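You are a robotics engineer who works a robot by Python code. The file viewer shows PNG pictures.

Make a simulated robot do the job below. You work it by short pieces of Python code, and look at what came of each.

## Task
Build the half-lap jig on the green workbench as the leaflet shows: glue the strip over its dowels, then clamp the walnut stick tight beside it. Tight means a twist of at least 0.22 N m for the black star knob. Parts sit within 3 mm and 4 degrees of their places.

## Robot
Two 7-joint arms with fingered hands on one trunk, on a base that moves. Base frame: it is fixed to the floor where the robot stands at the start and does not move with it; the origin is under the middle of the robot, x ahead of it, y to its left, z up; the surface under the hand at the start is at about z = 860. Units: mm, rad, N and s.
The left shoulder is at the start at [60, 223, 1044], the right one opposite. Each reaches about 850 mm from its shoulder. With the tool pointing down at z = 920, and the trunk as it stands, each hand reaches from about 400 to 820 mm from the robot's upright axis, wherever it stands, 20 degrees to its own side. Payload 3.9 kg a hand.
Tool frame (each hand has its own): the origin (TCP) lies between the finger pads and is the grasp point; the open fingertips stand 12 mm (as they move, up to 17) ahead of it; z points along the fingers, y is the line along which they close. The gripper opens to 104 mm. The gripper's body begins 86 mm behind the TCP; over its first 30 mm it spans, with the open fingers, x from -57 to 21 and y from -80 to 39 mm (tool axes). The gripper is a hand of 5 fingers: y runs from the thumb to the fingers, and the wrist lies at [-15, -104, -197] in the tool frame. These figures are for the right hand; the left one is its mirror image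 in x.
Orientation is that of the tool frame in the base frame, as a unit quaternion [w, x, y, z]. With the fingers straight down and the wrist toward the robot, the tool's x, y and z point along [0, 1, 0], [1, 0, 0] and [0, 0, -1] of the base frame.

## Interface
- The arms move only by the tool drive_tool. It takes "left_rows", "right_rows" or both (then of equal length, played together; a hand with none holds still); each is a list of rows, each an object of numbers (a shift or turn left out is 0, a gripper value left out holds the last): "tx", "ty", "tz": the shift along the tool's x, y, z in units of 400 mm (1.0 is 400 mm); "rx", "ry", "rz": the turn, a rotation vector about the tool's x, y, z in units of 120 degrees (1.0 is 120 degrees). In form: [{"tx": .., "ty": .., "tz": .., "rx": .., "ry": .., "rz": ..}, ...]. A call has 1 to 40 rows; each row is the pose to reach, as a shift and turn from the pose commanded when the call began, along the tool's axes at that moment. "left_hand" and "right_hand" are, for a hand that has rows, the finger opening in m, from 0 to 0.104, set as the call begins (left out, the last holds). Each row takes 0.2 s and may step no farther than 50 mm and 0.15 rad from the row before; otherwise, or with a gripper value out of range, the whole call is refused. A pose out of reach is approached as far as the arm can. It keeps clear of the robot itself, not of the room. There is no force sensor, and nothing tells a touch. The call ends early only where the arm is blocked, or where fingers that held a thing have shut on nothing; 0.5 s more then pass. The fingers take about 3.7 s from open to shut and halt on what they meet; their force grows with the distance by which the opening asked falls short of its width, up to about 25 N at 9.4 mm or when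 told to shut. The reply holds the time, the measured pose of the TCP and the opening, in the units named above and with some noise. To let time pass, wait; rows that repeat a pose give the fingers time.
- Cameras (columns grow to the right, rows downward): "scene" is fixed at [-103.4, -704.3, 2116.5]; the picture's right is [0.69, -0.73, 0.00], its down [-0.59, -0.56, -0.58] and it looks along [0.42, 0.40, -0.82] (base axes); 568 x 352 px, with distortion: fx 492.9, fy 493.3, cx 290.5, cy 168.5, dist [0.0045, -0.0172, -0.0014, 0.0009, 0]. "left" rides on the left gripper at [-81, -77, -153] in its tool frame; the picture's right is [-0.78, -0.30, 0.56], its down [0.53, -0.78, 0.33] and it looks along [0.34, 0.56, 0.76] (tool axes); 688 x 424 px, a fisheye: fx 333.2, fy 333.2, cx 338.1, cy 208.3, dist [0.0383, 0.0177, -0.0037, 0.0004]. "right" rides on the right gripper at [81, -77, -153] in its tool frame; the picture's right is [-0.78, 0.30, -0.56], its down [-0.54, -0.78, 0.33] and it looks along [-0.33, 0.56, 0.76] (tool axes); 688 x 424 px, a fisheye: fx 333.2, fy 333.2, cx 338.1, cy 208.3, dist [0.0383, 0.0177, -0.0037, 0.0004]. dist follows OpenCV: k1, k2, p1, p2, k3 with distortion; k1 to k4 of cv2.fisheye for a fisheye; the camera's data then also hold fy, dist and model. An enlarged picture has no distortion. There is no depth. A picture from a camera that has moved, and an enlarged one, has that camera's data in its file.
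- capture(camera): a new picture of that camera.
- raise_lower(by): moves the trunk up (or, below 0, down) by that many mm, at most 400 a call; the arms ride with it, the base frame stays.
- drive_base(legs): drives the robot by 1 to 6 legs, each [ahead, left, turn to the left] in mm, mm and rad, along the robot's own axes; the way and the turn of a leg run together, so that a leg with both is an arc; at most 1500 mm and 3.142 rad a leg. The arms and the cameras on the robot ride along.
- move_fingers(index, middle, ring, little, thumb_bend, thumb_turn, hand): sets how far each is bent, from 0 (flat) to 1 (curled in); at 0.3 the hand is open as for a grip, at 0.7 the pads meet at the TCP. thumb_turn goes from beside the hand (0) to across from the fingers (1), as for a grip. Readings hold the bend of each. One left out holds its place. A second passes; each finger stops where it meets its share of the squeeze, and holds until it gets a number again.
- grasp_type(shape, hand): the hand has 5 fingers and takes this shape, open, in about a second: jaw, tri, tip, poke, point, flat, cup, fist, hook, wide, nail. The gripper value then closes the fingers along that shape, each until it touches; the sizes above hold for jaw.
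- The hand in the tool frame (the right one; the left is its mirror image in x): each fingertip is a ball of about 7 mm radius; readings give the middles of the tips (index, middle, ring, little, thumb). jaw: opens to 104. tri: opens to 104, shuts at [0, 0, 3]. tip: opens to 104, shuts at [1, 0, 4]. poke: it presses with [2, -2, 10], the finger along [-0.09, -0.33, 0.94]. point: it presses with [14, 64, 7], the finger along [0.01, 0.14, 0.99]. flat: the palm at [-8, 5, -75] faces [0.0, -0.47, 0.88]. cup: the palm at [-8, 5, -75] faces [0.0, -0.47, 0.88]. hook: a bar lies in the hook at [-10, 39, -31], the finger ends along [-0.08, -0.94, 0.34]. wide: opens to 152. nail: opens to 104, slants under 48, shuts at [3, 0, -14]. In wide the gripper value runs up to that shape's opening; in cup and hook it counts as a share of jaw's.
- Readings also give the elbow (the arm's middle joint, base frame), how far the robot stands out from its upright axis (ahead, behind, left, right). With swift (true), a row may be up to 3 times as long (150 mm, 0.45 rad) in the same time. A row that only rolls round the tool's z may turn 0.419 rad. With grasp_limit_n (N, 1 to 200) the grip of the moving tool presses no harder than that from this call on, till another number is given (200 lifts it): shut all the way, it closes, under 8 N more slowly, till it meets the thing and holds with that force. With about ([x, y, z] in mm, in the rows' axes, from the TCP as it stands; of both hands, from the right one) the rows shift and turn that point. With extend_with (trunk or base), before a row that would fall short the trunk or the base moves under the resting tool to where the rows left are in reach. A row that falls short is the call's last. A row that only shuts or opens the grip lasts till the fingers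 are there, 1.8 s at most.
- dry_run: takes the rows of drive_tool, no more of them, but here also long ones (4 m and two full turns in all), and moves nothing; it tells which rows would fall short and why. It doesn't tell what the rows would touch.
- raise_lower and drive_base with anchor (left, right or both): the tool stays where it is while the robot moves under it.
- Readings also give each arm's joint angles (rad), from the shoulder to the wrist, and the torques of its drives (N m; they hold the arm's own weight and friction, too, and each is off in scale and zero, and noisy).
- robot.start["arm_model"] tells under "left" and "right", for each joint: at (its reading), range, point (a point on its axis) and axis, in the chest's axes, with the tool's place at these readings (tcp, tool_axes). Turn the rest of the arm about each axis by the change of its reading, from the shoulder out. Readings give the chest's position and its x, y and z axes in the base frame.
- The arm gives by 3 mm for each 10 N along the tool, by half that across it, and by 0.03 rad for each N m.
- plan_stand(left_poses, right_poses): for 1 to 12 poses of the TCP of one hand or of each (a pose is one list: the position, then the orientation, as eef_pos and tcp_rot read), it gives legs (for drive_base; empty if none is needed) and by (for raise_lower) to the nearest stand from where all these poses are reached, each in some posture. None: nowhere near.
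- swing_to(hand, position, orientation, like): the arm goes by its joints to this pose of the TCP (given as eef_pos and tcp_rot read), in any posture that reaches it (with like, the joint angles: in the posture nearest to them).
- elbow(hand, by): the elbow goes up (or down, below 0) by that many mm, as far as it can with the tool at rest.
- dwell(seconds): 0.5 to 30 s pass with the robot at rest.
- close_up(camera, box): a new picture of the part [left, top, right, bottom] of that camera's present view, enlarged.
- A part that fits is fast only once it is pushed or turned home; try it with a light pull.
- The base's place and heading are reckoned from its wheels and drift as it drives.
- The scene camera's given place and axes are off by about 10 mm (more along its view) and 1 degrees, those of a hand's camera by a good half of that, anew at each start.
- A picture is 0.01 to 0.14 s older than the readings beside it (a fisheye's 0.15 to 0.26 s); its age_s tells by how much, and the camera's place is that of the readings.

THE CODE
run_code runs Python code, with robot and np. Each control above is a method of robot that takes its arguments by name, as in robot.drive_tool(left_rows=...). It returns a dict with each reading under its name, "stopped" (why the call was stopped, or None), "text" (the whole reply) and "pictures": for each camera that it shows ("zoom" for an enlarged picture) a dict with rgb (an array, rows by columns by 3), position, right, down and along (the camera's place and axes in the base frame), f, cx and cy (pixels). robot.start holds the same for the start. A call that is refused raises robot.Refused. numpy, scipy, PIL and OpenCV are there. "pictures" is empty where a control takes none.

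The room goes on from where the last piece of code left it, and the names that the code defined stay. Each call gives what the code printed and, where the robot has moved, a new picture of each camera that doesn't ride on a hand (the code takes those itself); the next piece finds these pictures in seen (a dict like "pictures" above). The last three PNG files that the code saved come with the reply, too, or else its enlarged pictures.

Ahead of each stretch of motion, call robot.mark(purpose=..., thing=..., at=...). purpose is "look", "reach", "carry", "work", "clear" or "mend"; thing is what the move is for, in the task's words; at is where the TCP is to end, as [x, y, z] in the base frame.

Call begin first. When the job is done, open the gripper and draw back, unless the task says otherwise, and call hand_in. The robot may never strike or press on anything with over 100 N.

Request:
begin()

```text
The code runs in /workdir/runs/start0.
time_s: 0.0
left_eef_pos: [508.5, 37.4, 1135.1]
left_tcp_rot: [0.0, 0.707, 0.707, -0.001]
left_opening: 103.5
left_shape: jaw
left_bend: [0.3, 0.3, 0.3, 0.3, 0.3, 0.97]
left_fingertips: [[-6.4, 57.9, 3.0], [11.2, 58.3, 4.2], [27.6, 60.6, 0.3], [42.9, 56.6, -19.3], [-0.8, -59.6, 2.3]]
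left_joint angles: [2.053, 0.267, -1.004, 1.548, 1.196, -2.011, 1.101]
left_joint torques: [13.85, -0.08, 6.1, -1.0, -0.67, 0.45, 0.02]
left_elbow: [361.3, 293.3, 1149.0]
right_eef_pos: [390.5, -318.3, 1182.2]
right_tcp_rot: [-0.001, 0.708, 0.707, -0.001]
right_opening: 103.8
right_shape: jaw
right_bend: [0.3, 0.3, 0.3, 0.3, 0.3, 0.97]
right_fingertips: [[5.8, 58.7, 3.0], [-11.4, 59.8, 4.7], [-28.2, 58.5, -0.5], [-43.3, 56.7, -19.1], [-0.3, -58.8, 2.3]]
right_joint angles: [0.346, 2.272, 0.504, 1.819, 2.154, -1.358, 0.525]
right_joint torques: [5.84, 7.51, 6.02, -4.23, -0.45, 0.91, -0.05]
right_elbow: [42.6, -464.5, 1263.9]
trunk travel left (down, up): [-169.0, 222.0]
robot x, y, heading: [-0.8, -2.0, -0.002]
stands out: [584.0, 426.0, 367.0, 549.0]
chest position: [22.7, -0.4, 1050.0]
chest axes: [[0.9843, 0.0002, -0.1765], [0.0, 1.0, 0.0013], [0.1765, -0.0013, 0.9843]]
at 0 s; pictures: scene
```

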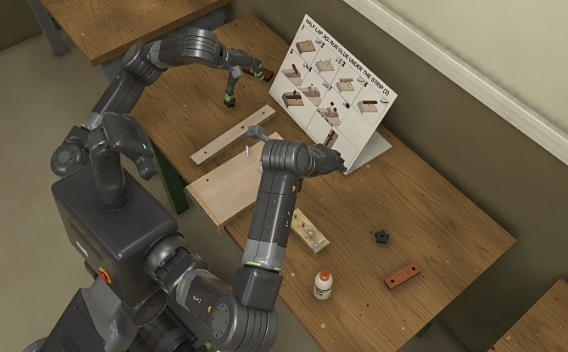

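```python
from PIL import Image
import os
def sv(p,name):
    Image.fromarray(np.asarray(p['rgb']).astype(np.uint8)).save(name)
r=robot.close_up(camera='scene',box=[260,5,410,180])
print(r['text']); print({k:(v if k!='rgb' else v.shape) for k,v in r['pictures']['zoom'].items()})
sv(r['pictures']['zoom'],'leaf.png')
L0=robot.capture(camera='left');R0=robot.capture(camera='right')
sv(L0['pictures']['left'],'l0.png');sv(R0['pictures']['right'],'r0.png')
print(robot.start.keys())
print(robot.start['arm_model'])
print({k:(v if k!='rgb' else v.shape) for k,v in L0['pictures']['left'].items()})
```

```text
2.01 times; it has an f, cx and cy of its own
{'position': array([-103.4, -704.3, 2116.5]), 'right': array([ 0.6866, -0.7271,  0.    ]), 'down': array([-0.5934, -0.5604, -0.5778]), 'along': array([ 0.4201,  0.3967, -0.8162]), 'f': 990.8, 'cx': 194.6, 'cy': 327.7, 'age_s': 0.068, 'rgb': (351, 568, 3)}
dict_keys(['stopped', 'text', 'time_s', 'left_eef_pos', 'left_tcp_rot', 'left_opening', 'left_shape', 'left_bend', 'left_fingertips', 'left_joint angles', 'left_joint torques', 'left_elbow', 'right_eef_pos', 'right_tcp_rot', 'right_opening', 'right_shape', 'right_bend', 'right_fingertips', 'right_joint angles', 'right_joint torques', 'right_elbow', 'trunk travel left (down, up)', 'robot x, y, heading', 'stands out', 'chest position', 'chest axes', 'pictures', 'arm_model'])
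{'left': {'at': [2.05286, 0.26721, -1.00287, 1.54881, 1.19625, -2.01044, 1.10218], 'range': [[-1.15192, 2.96706], [-0.40143, 2.56563], [-2.56563, 2.56563], [0.03491, 2.51327], [-2.86234, 2.86234], [-2.00713, 2.00713], [-3.00197, 3.00197]], 'point': [[38.7, 154.9, 0.3], [38.7, 224.4, 0.2], [122.6, 250.4, 44.2], [317.4, 294.8, 158.5], [331.2, 222.4, 224.3], [324.2, 56.6, 345.7], [364.6, 56.5, 308.3]], 'axis': [[-0.0002, -1.0, 0.0013], [-0.4646, 0.0012, 0.8855], [-0.8541, -0.2645, -0.4478], [0.5173, -0.5198, -0.6799], [0.0341, 0.8063, -0.5905], [-0.6066, -0.4529, -0.6534], [-0.7333, 0.0011, 0.6799]], 'slides': [False, False, False, False, False, False, False], 'tcp': [461.8, 41.3, 170.0], 'tool_axes': [[-0.0001, 1.0, -0.0018], [0.9843, 0.0004, 0.1764], [0.1764, -0.0017, -0.9843]]}, 'right': {'at': [0.3461, 2.2719, 0.50457, 1.81916, 2.15374, -1.35752, 0.52517], 'range': [[-1.15192, 2.96706], [-0.40143, 2.56563], [-2.56563, 2.56563], [0.03491, 2.51327], [-2.86234, 2.86234], [-2.00713, 2.00713], [-3.00197, 3.00197]], 'point': [[38.6, -152.2, 0.6], [38.6, -221.7, 0.7], [17.0, -296.7, 60.4], [-19.4, -465.5, 212.6], [50.4, -431.3, 273.6], [200.5, -330.4, 371.5], [240.8, -330.5, 334.1]], 'axis': [[-0.0002, -1.0, 0.0013], [-0.9403, -0.0002, -0.3404], [-0.2197, -0.7633, 0.6075], [-0.6821, 0.5654, 0.4637], [0.7301, 0.4906, 0.4757], [0.3408, -0.8648, 0.3687], [0.7334, -0.0008, -0.6798]], 'slides': [False, False, False, False, False, False, False], 'tcp': [338.1, -315.7, 195.7], 'tool_axes': [[0.0, 1.0, -0.0012], [0.9843, 0.0002, 0.1766], [0.1766, -0.0012, -0.9843]]}}
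{'position': array([ 432.5,  -43.6, 1287.9]), 'right': array([-0.2968, -0.7764, -0.556 ]), 'down': array([-0.7776,  0.5344, -0.3313]), 'along': array([ 0.5544,  0.334 , -0.7623]), 'f': 333.2, 'cx': 338.1, 'cy': 208.3, 'fy': 333.2, 'dist': array([ 0.0383,  0.0177, -0.0037,  0.0004]), 'model': 'fisheye', 'age_s': 0.246, 'rgb': (424, 688, 3)}
at 0 s; pictures: leaf.png, l0.png, r0.png
```

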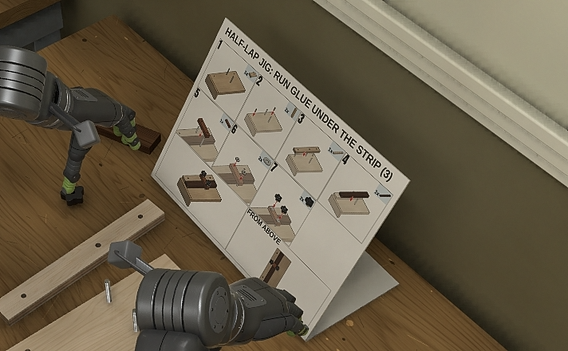

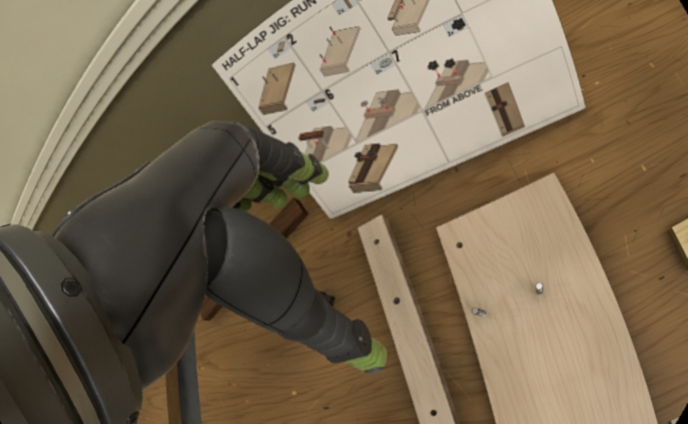

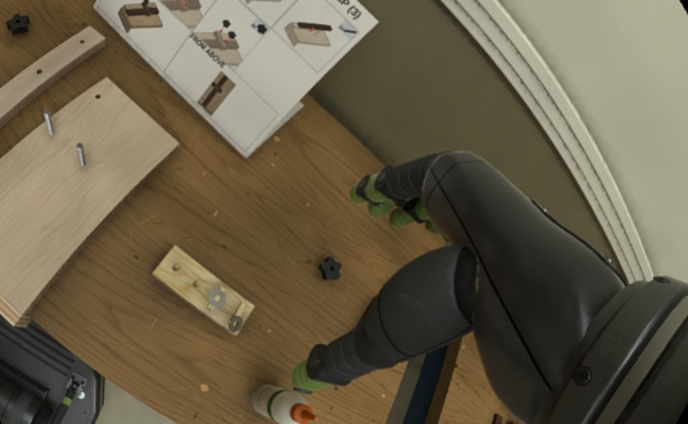

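```python
def cu(cam,box,name,scale=1.5):
    r=robot.close_up(camera=cam,box=box); p=r['pictures']['zoom']
    im=Image.fromarray(np.asarray(p['rgb']).astype(np.uint8))
    if scale!=1: im=im.resize((int(im.width*scale),int(im.height*scale)),Image.LANCZOS)
    im.save(name); print(name,r['text'],p['rgb'].shape)
    return p
cu('left',[235,0,385,110],'a.png',2)
cu('left',[280,70,430,200],'b.png',2)
cu('left',[400,10,550,145],'c.png',2);
```

```text
a.png 3.96 times; it has an f, cx and cy of its own (688, 688, 3)
b.png 4.28 times; it has an f, cx and cy of its own (688, 688, 3)
c.png 3.29 times; it has an f, cx and cy of its own (688, 688, 3)
at 0 s; pictures: a.png, b.png, c.png
```

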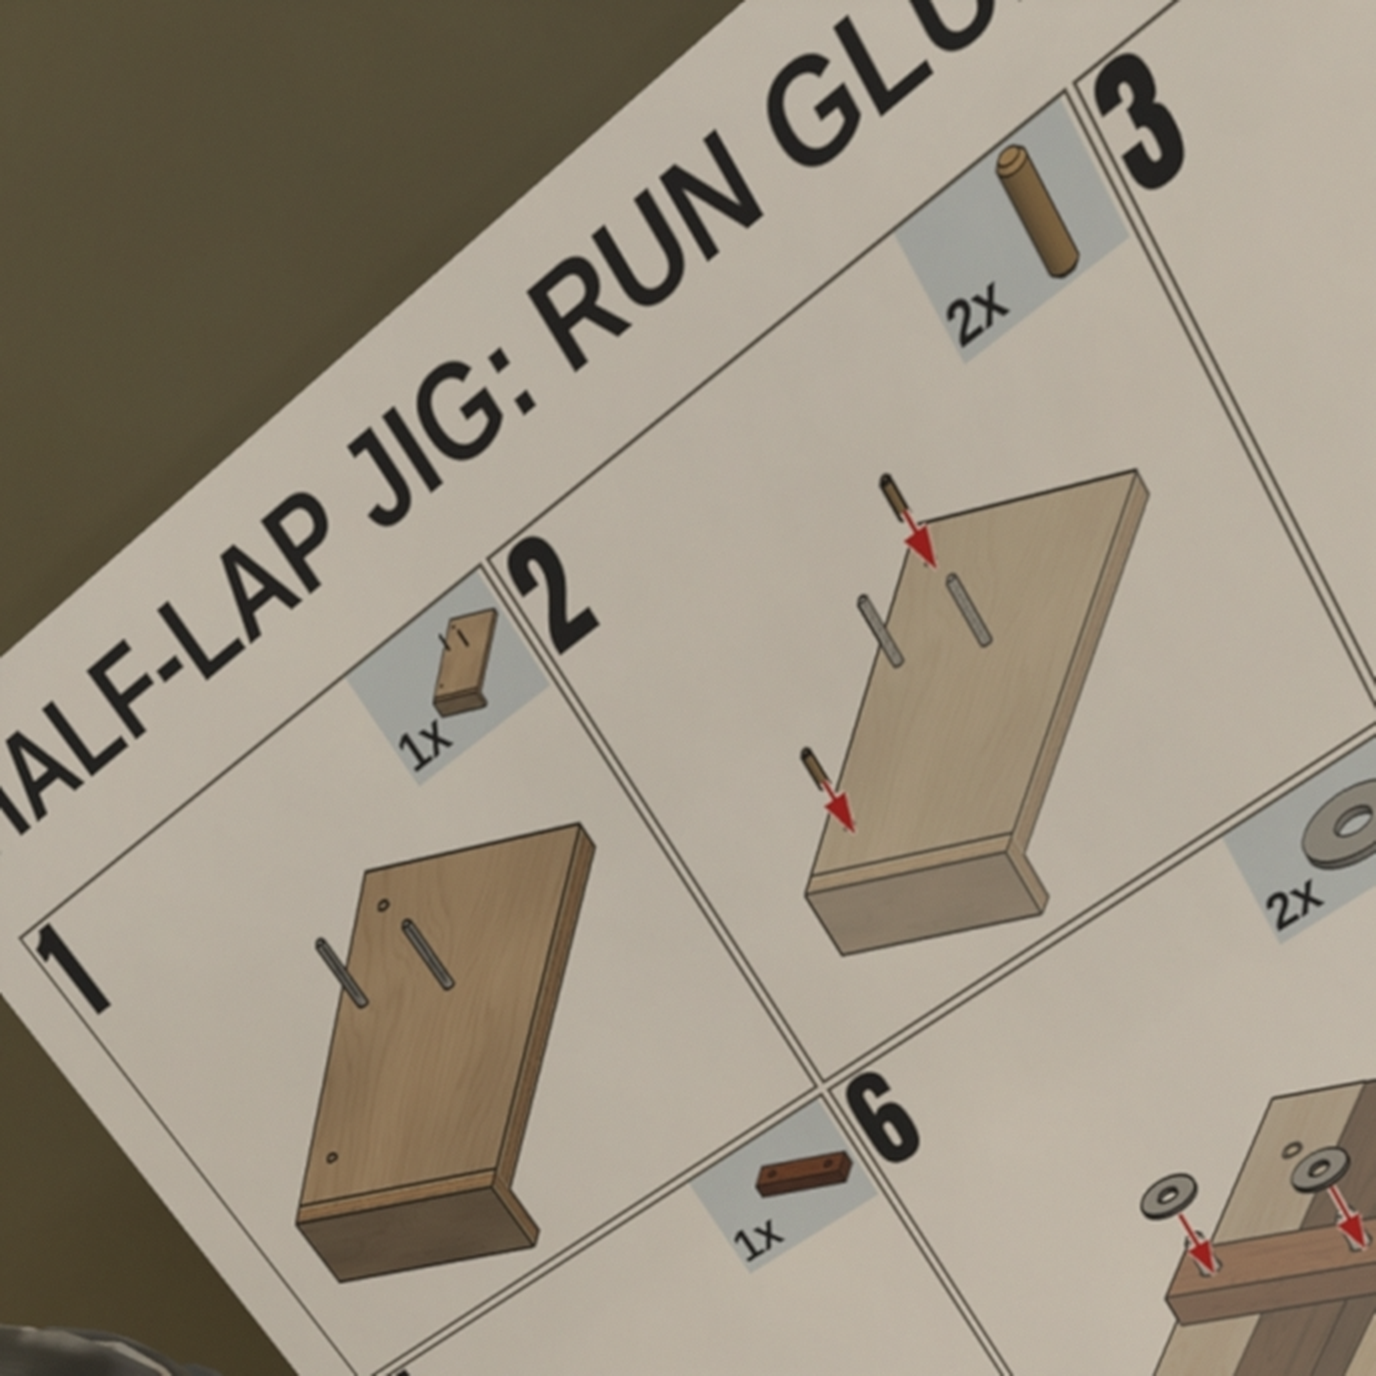

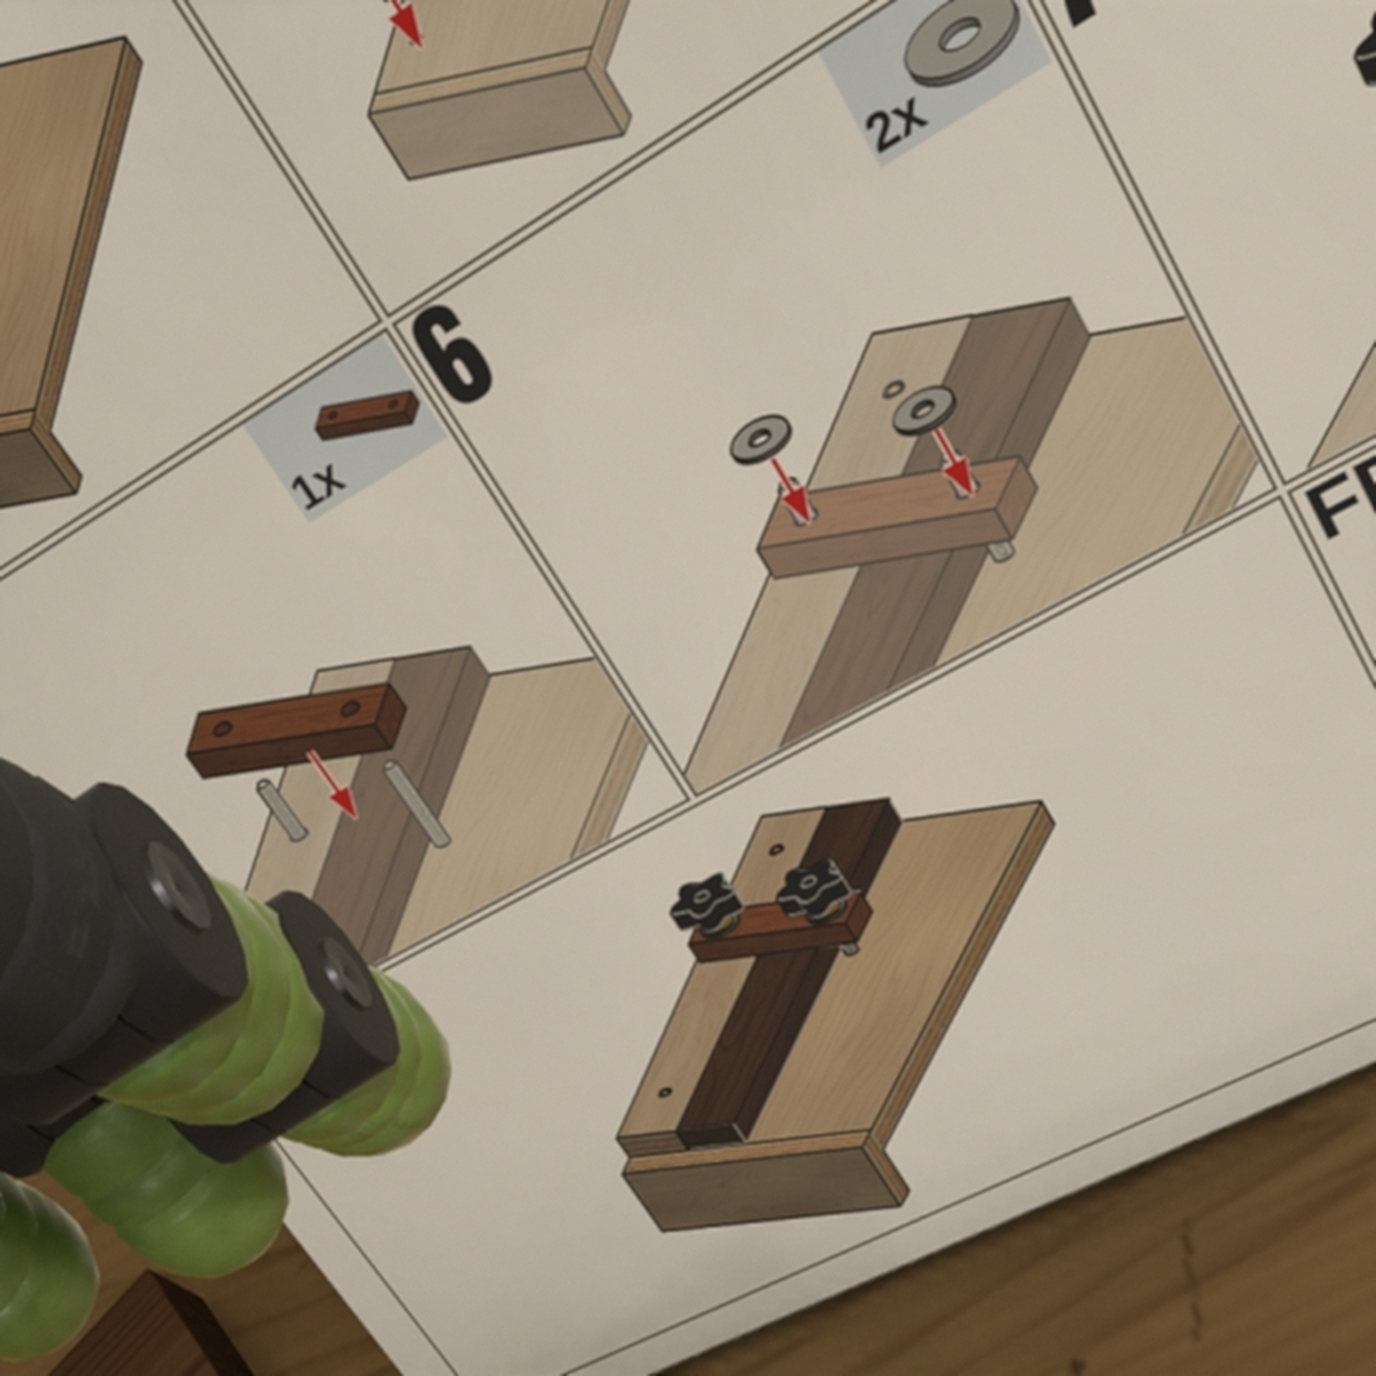

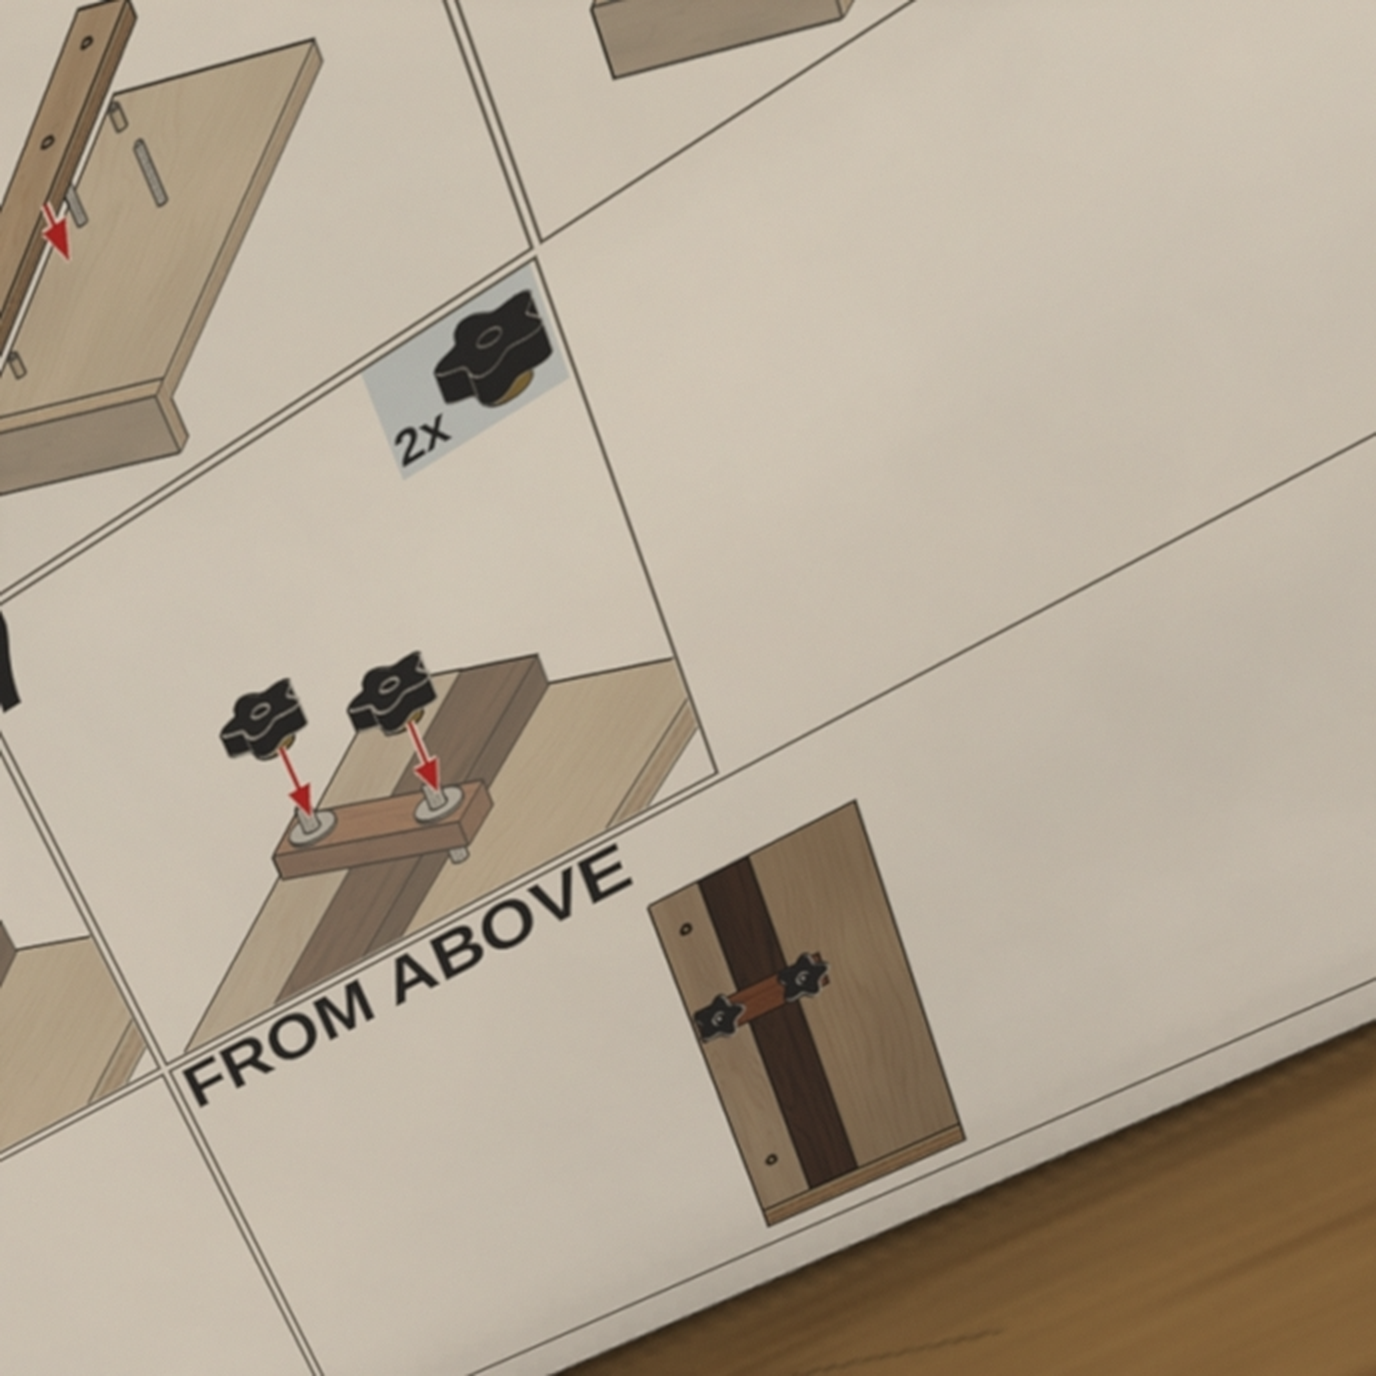

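```python
cu('scene',[280,30,360,85],'a.png',2)
cu('scene',[320,65,400,120],'b.png',2)
cu('scene',[265,65,355,125],'c.png',2);
```

```text
a.png 6.40 times; it has an f, cx and cy of its own (351, 568, 3)
b.png 6.39 times; it has an f, cx and cy of its own (351, 568, 3)
c.png 5.86 times; it has an f, cx and cy of its own (351, 568, 3)
at 0 s; pictures: a.png, b.png, c.png
```

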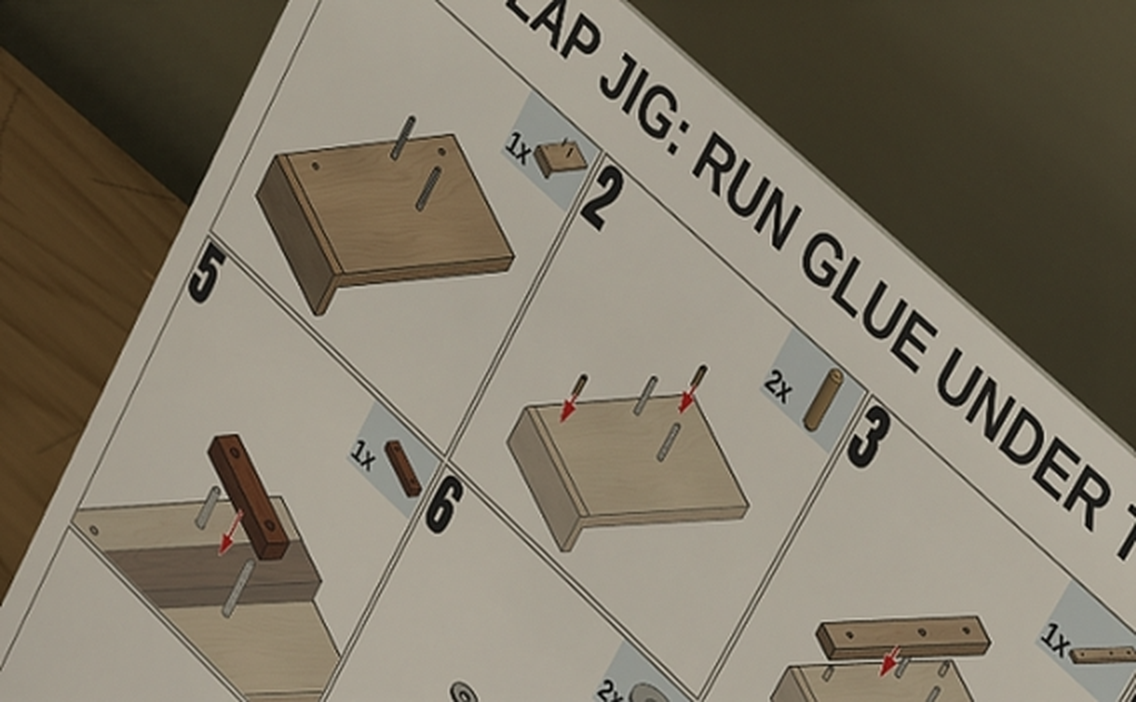

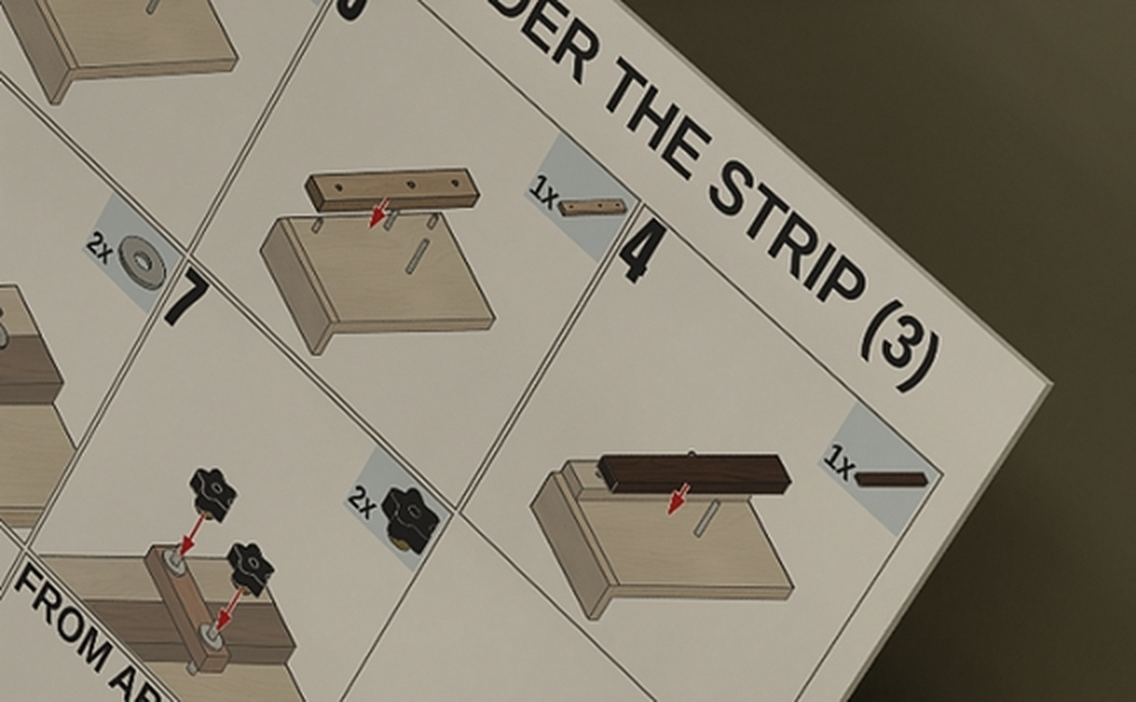

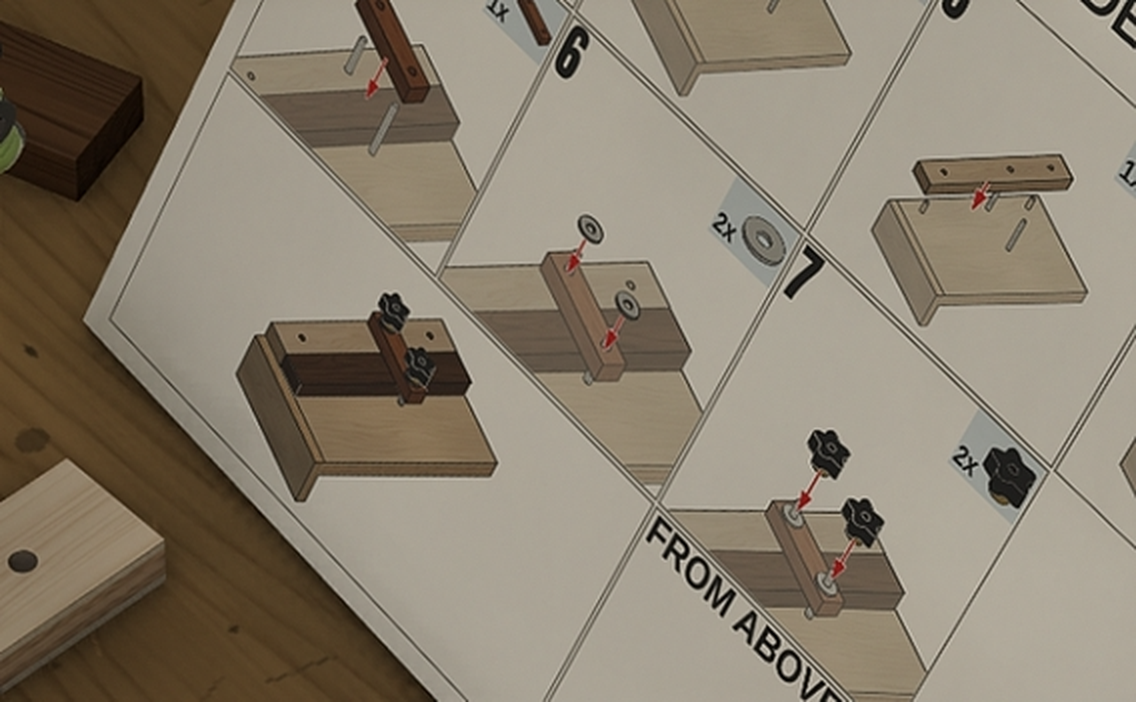

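```python
P={}
P['r_rack']=cu('right',[145,235,265,345],'a.png',1.5)
P['s_rack']=cu('scene',[275,200,355,260],'b.png',2)
P['s_glue']=cu('scene',[295,225,435,310],'c.png',2);
```

```text
a.png 4.52 times; it has an f, cx and cy of its own (688, 688, 3)
b.png 5.85 times; it has an f, cx and cy of its own (351, 568, 3)
c.png 4.06 times; it has an f, cx and cy of its own (351, 568, 3)
at 0 s; pictures: a.png, b.png, c.png
```

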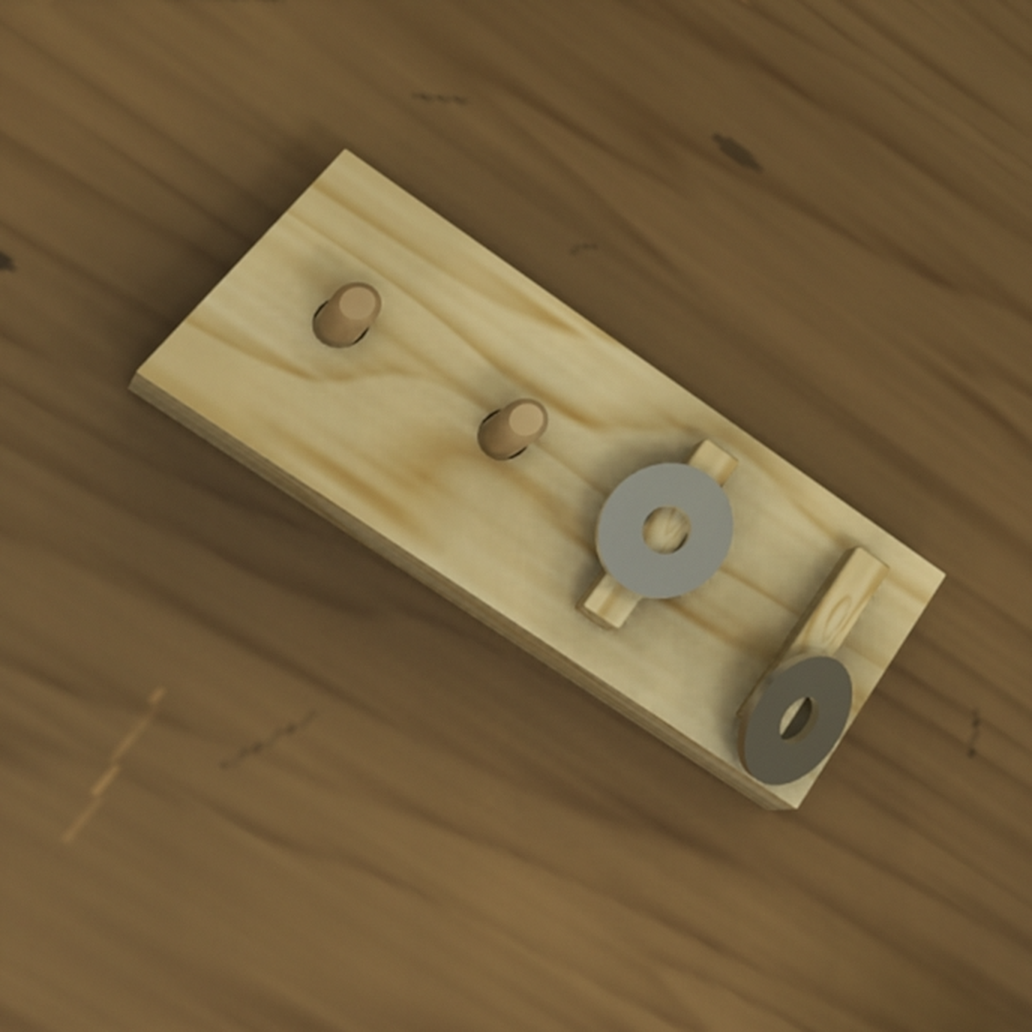

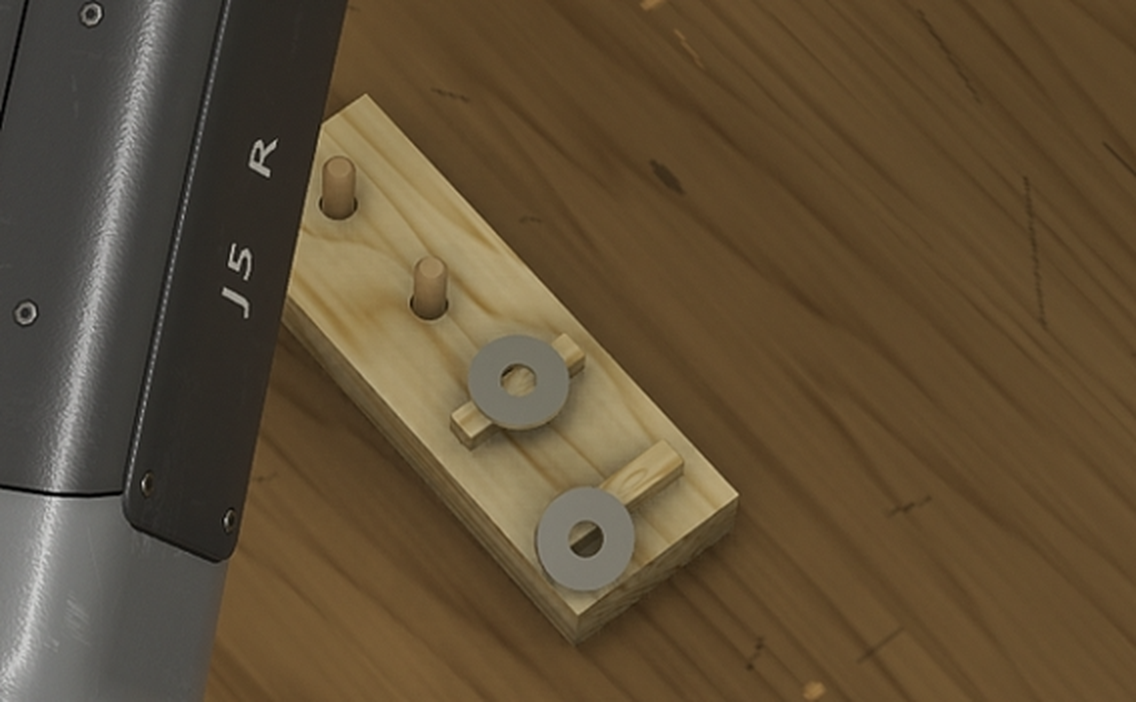

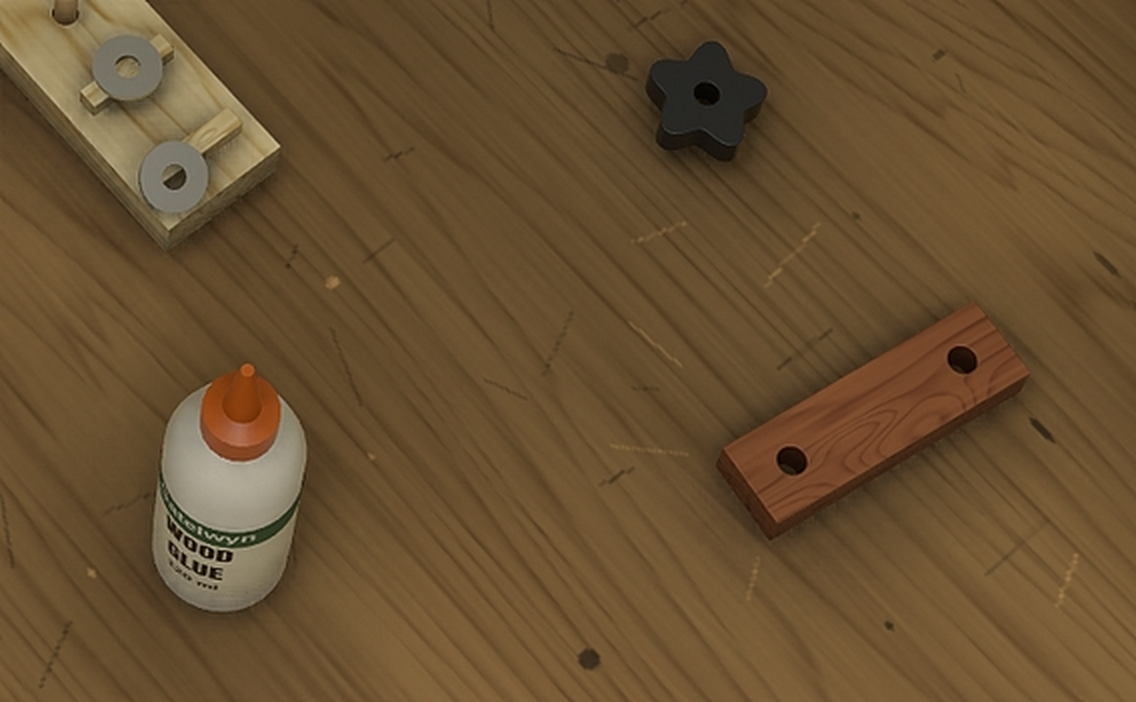

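```python
P['s_base']=cu('scene',[170,95,310,235],'a.png',2)
P['s_wal']=cu('scene',[170,35,290,125],'b.png',2)
P['l_base']=cu('left',[340,170,660,424],'c.png',1.5);
```

```text
a.png 2.51 times; it has an f, cx and cy of its own (351, 568, 3)
b.png 3.91 times; it has an f, cx and cy of its own (351, 568, 3)
c.png 1.30 times; it has an f, cx and cy of its own (688, 688, 3)
at 0 s; pictures: a.png, b.png, c.png
```

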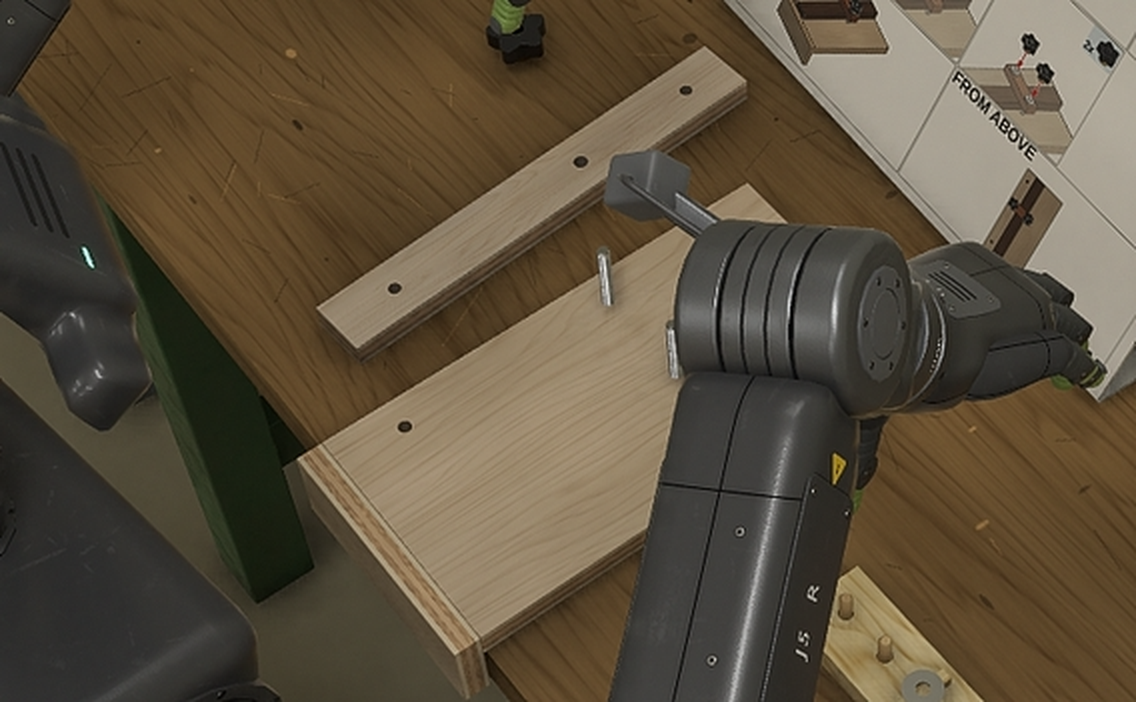

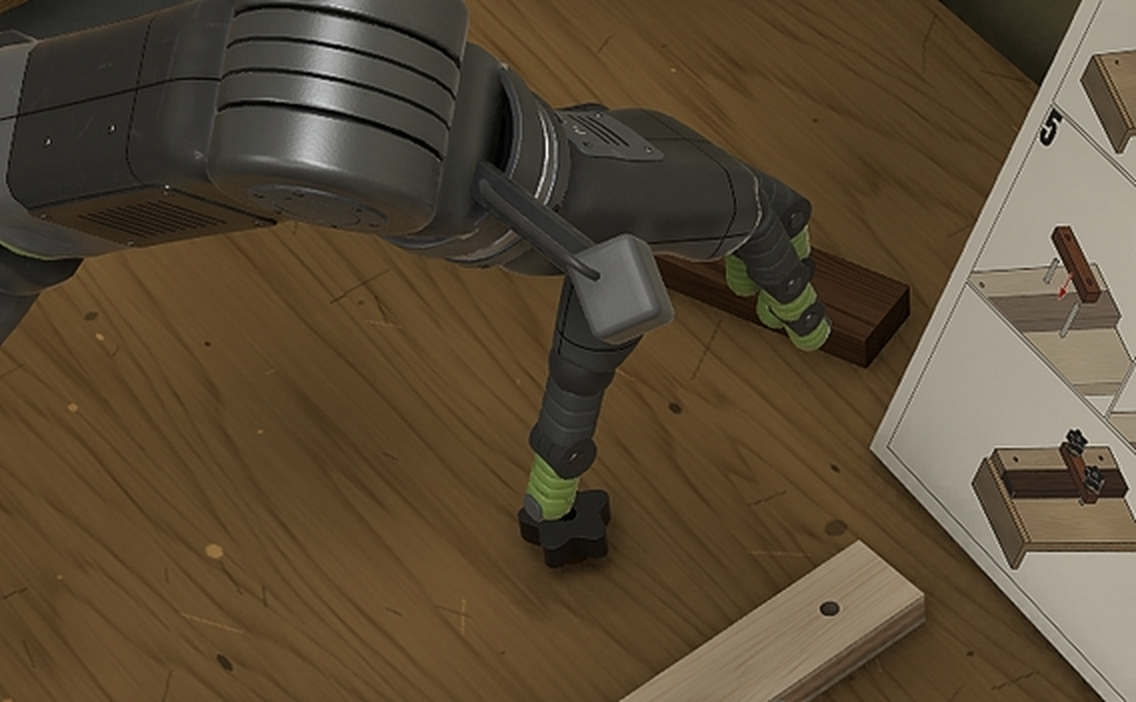

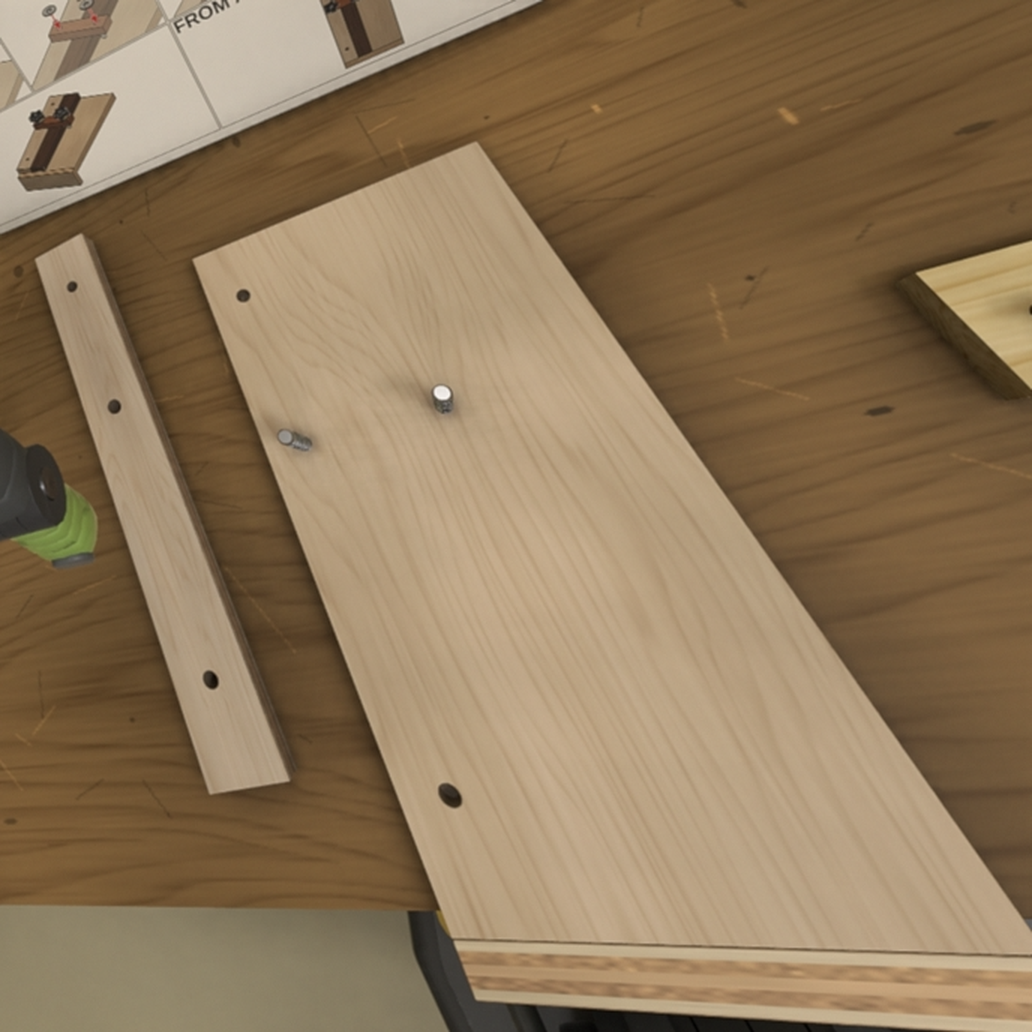

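```python
import cv2, json, pickle
from scipy.spatial.transform import Rotation as Rot, Slerp
from scipy.optimize import least_squares
np.set_printoptions(precision=2,suppress=True,linewidth=160)
def camR(p):
    R=np.array([p['right'],p['down'],p['along']],float).T
    u,s,vt=np.linalg.svd(R); return u@vt
def pix2cam(p,uv):
    uv=np.atleast_2d(np.array(uv,float))
    fx=p['f'];fy=p.get('fy',fx)
    K=np.array([[fx,0,p['cx']],[0,fy,p['cy']],[0,0,1]])
    if p.get('model')=='fisheye':
        x=(uv[:,0]-p['cx'])/fx;y=(uv[:,1]-p['cy'])/fy
        td=np.hypot(x,y);t=td.copy();k=p['dist']
        for i in range(20):
            t=td/(1+k[0]*t**2+k[1]*t**4+k[2]*t**6+k[3]*t**8)
        s=np.sin(t)/np.maximum(td,1e-9)
        return np.c_[x*s,y*s,np.cos(t)]
    if 'dist' in p and p['dist'] is not None:
        q=cv2.undistortPoints(uv.reshape(-1,1,2),K,np.array(p['dist'],float)).reshape(-1,2)
    else: q=np.c_[(uv[:,0]-p['cx'])/fx,(uv[:,1]-p['cy'])/fy]
    d=np.c_[q,np.ones(len(q))]; return d/np.linalg.norm(d,axis=1)[:,None]
def cam2pix(p,X):
    X=np.atleast_2d(X);fx=p['f'];fy=p.get('fy',fx)
    if p.get('model')=='fisheye':
        r=np.hypot(X[:,0],X[:,1]);t=np.arctan2(r,X[:,2]);k=p['dist']
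        td=t*(1+k[0]*t**2+k[1]*t**4+k[2]*t**6+k[3]*t**8);s=td/np.maximum(r,1e-9)
        return np.c_[fx*X[:,0]*s+p['cx'],fy*X[:,1]*s+p['cy']]
    z=np.where(X[:,2]>1e-3,X[:,2],1e-3)
    x=X[:,0]/z;y=X[:,1]/z
    if 'dist' in p and p['dist'] is not None:
        k1,k2,p1,p2,k3=p['dist'];r2=np.minimum(x*x+y*y,2);c=1+k1*r2+k2*r2**2+k3*r2**3
        x,y=x*c+2*p1*x*y+p2*(r2+2*x*x),y*c+p1*(r2+2*y*y)+2*p2*x*y
    return np.c_[fx*x+p['cx'],fy*y+p['cy']]
for i in range(4):
    r=robot.capture(camera='right');p=r['pictures']['right']
    print(list(r.keys()) if i==0 else '',p['position'],p['along']*1000,r.get('right_eef_pos'),r.get('right_tcp_rot'))
print(r['text'])
r=robot.close_up(camera='right',box=[145,235,265,345]);print(r.keys(),{k:v for k,v in r['pictures']['zoom'].items() if k!='rgb'})
print(robot.start['right_tcp_rot'],type(robot.start['right_tcp_rot']))
print([m for m in dir(robot) if not m.startswith('_')])
```

```text
['stopped', 'text', 'taken', 'pictures'] [ 313.4 -238.2 1334.3] [ 554.5 -333.3 -762.5] None None
 [ 313.4 -238.2 1334.3] [ 554.5 -333.3 -762.5] None None
 [ 313.4 -238.2 1334.3] [ 554.5 -333.3 -762.5] None None
 [ 313.4 -238.2 1334.3] [ 554.5 -333.3 -762.5] None None
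taken
dict_keys(['stopped', 'text', '4.52 times; it has an f, cx and cy of its own', 'pictures']) {'position': array([ 313.4, -238.2, 1334.3]), 'right': array([ 0.3 , -0.78,  0.56]), 'down': array([-0.78, -0.53, -0.33]), 'along': array([ 0.55, -0.33, -0.76]), 'f': 1505.3, 'cx': 1023.5, 'cy': -79.5, 'age_s': 0.177}
[-0.001, 0.708, 0.707, -0.001] <class 'list'>
['Refused', 'start']
at 0 s; pictures: 021_zoom.png
```

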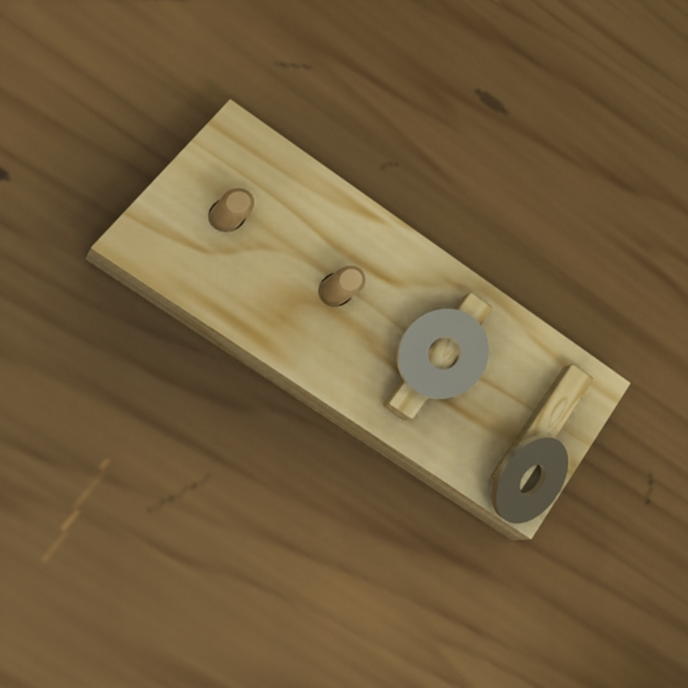

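```python
CAL={c:np.zeros(6) for c in ['scene','left','right']}
def cpose(p,cal=None):
    c=(cal or CAL)[p['cam']];R=p['R0']
    Rt=R@Rot.from_rotvec(c[:3]).as_matrix(); pos=np.array(p['position'])+R@c[3:]
    if 'fix' in p and cal is None:
        f=p['fix']; pos=pos+Rt@f[3:]; Rt=Rt@Rot.from_rotvec(f[:3]).as_matrix()
    return Rt,pos
def proj(p,X,cal=None):
    R,o=cpose(p,cal);return cam2pix(p,(np.atleast_2d(X)-o)@R)
def ray(p,uv,cal=None):
    R,o=cpose(p,cal);return o,pix2cam(p,uv)@R.T
def onz(p,uv,z,cal=None):
    o,d=ray(p,uv,cal);X=o+d*((z-o[2])/d[:,2])[:,None];return X[0] if len(X)==1 else X
def tri(obs):
    A=np.zeros((3,3));b=np.zeros(3);rs=[]
    for p,uv in obs:
        o,d=ray(p,uv);d=d[0];M=np.eye(3)-np.outer(d,d);A+=M;b+=M@o;rs.append((o,M))
    X=np.linalg.solve(A,b);return X,[round(float(np.linalg.norm(M@(X-o))),2) for o,M in rs]
FULL={}
def cap(cam):
    p=dict(robot.capture(camera=cam)['pictures'][cam]);p['cam']=cam;p['R0']=camR(p);FULL[cam]=p;return p
def zoom(cam,box):
    H,W=(352,568) if cam=='scene' else (424,688)
    b=[max(0,box[0]),max(0,box[1]),min(W,box[2]),min(H,box[3])]
    p=dict(robot.close_up(camera=cam,box=[int(round(v)) for v in b])['pictures']['zoom']);p['cam']=cam;p['R0']=camR(p);return p
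def view(cam,X,rad,fresh=True):
    f=cap(cam) if (fresh and cam!='scene') or cam not in FULL else FULL[cam]
    X=np.array(X,float);R,o=cpose(f);uv=proj(f,X)[0];h=rad/np.linalg.norm(X-o)*f['f']
    return zoom(cam,[uv[0]-h,uv[1]-h,uv[0]+h,uv[1]+h])
def ortho(p,xr,yr,z,res):
    # picture: up = +x, left = +y
    xs=np.arange(xr[1],xr[0],-res);ys=np.arange(yr[1],yr[0],-res)
    Y,X=np.meshgrid(ys,xs);uv=proj(p,np.c_[X.ravel(),Y.ravel(),np.full(X.size,z)])
    mx=uv[:,0].reshape(X.shape).astype(np.float32);my=uv[:,1].reshape(X.shape).astype(np.float32)
    im=cv2.remap(np.ascontiguousarray(p['rgb']).astype(np.uint8),mx,my,cv2.INTER_CUBIC)
    H,W=p['rgb'].shape[:2];m=(mx>1)&(mx<W-2)&(my>1)&(my<H-2)
    return im,m
def grid(im,xr,yr,res,step):
    im=im.copy()
    for x in np.arange(np.ceil(xr[0]/step)*step,xr[1],step):
        v=int(round((xr[1]-x)/res));cv2.putText(im,'%d'%x,(2,v-2),0,0.4,(255,255,0),1)
        for y in np.arange(np.ceil(yr[0]/step)*step,yr[1],step):
            u=int(round((yr[1]-y)/res));cv2.drawMarker(im,(u,v),(0,255,255),cv2.MARKER_CROSS,5,1)
    for y in np.arange(np.ceil(yr[0]/step)*step,yr[1],step):
        u=int(round((yr[1]-y)/res));cv2.putText(im,'%d'%y,(u-10,10),0,0.4,(255,255,0),1)
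    return im
def save(im,name): Image.fromarray(np.asarray(im).astype(np.uint8)).save(name)
for c in CAL: cap(c)
F0=dict(FULL)
T0={'scene':[],'left':[],'right':[]}
for u in range(130,520,95):
    for v in range(10,340,58):
        X=onz(FULL['scene'],[u+55,v+34],860)
        if 180<X[0]<900 and -800<X[1]<650: T0['scene'].append(zoom('scene',[u,v,u+110,v+68]))
print(len(T0['scene']))
def mosaic(ps,xr,yr,z,res):
    out=None
    for p in ps:
        im,m=ortho(p,xr,yr,z,res)
        if out is None: out=np.zeros_like(im)
        out[m]=im[m]
    return out
xr,yr=(150,950),(-850,650)
save(grid(mosaic(T0['scene'],xr,yr,860,1.1),xr,yr,1.1,100),'a.png')
```

```text
15
at 0 s; pictures: a.png
```

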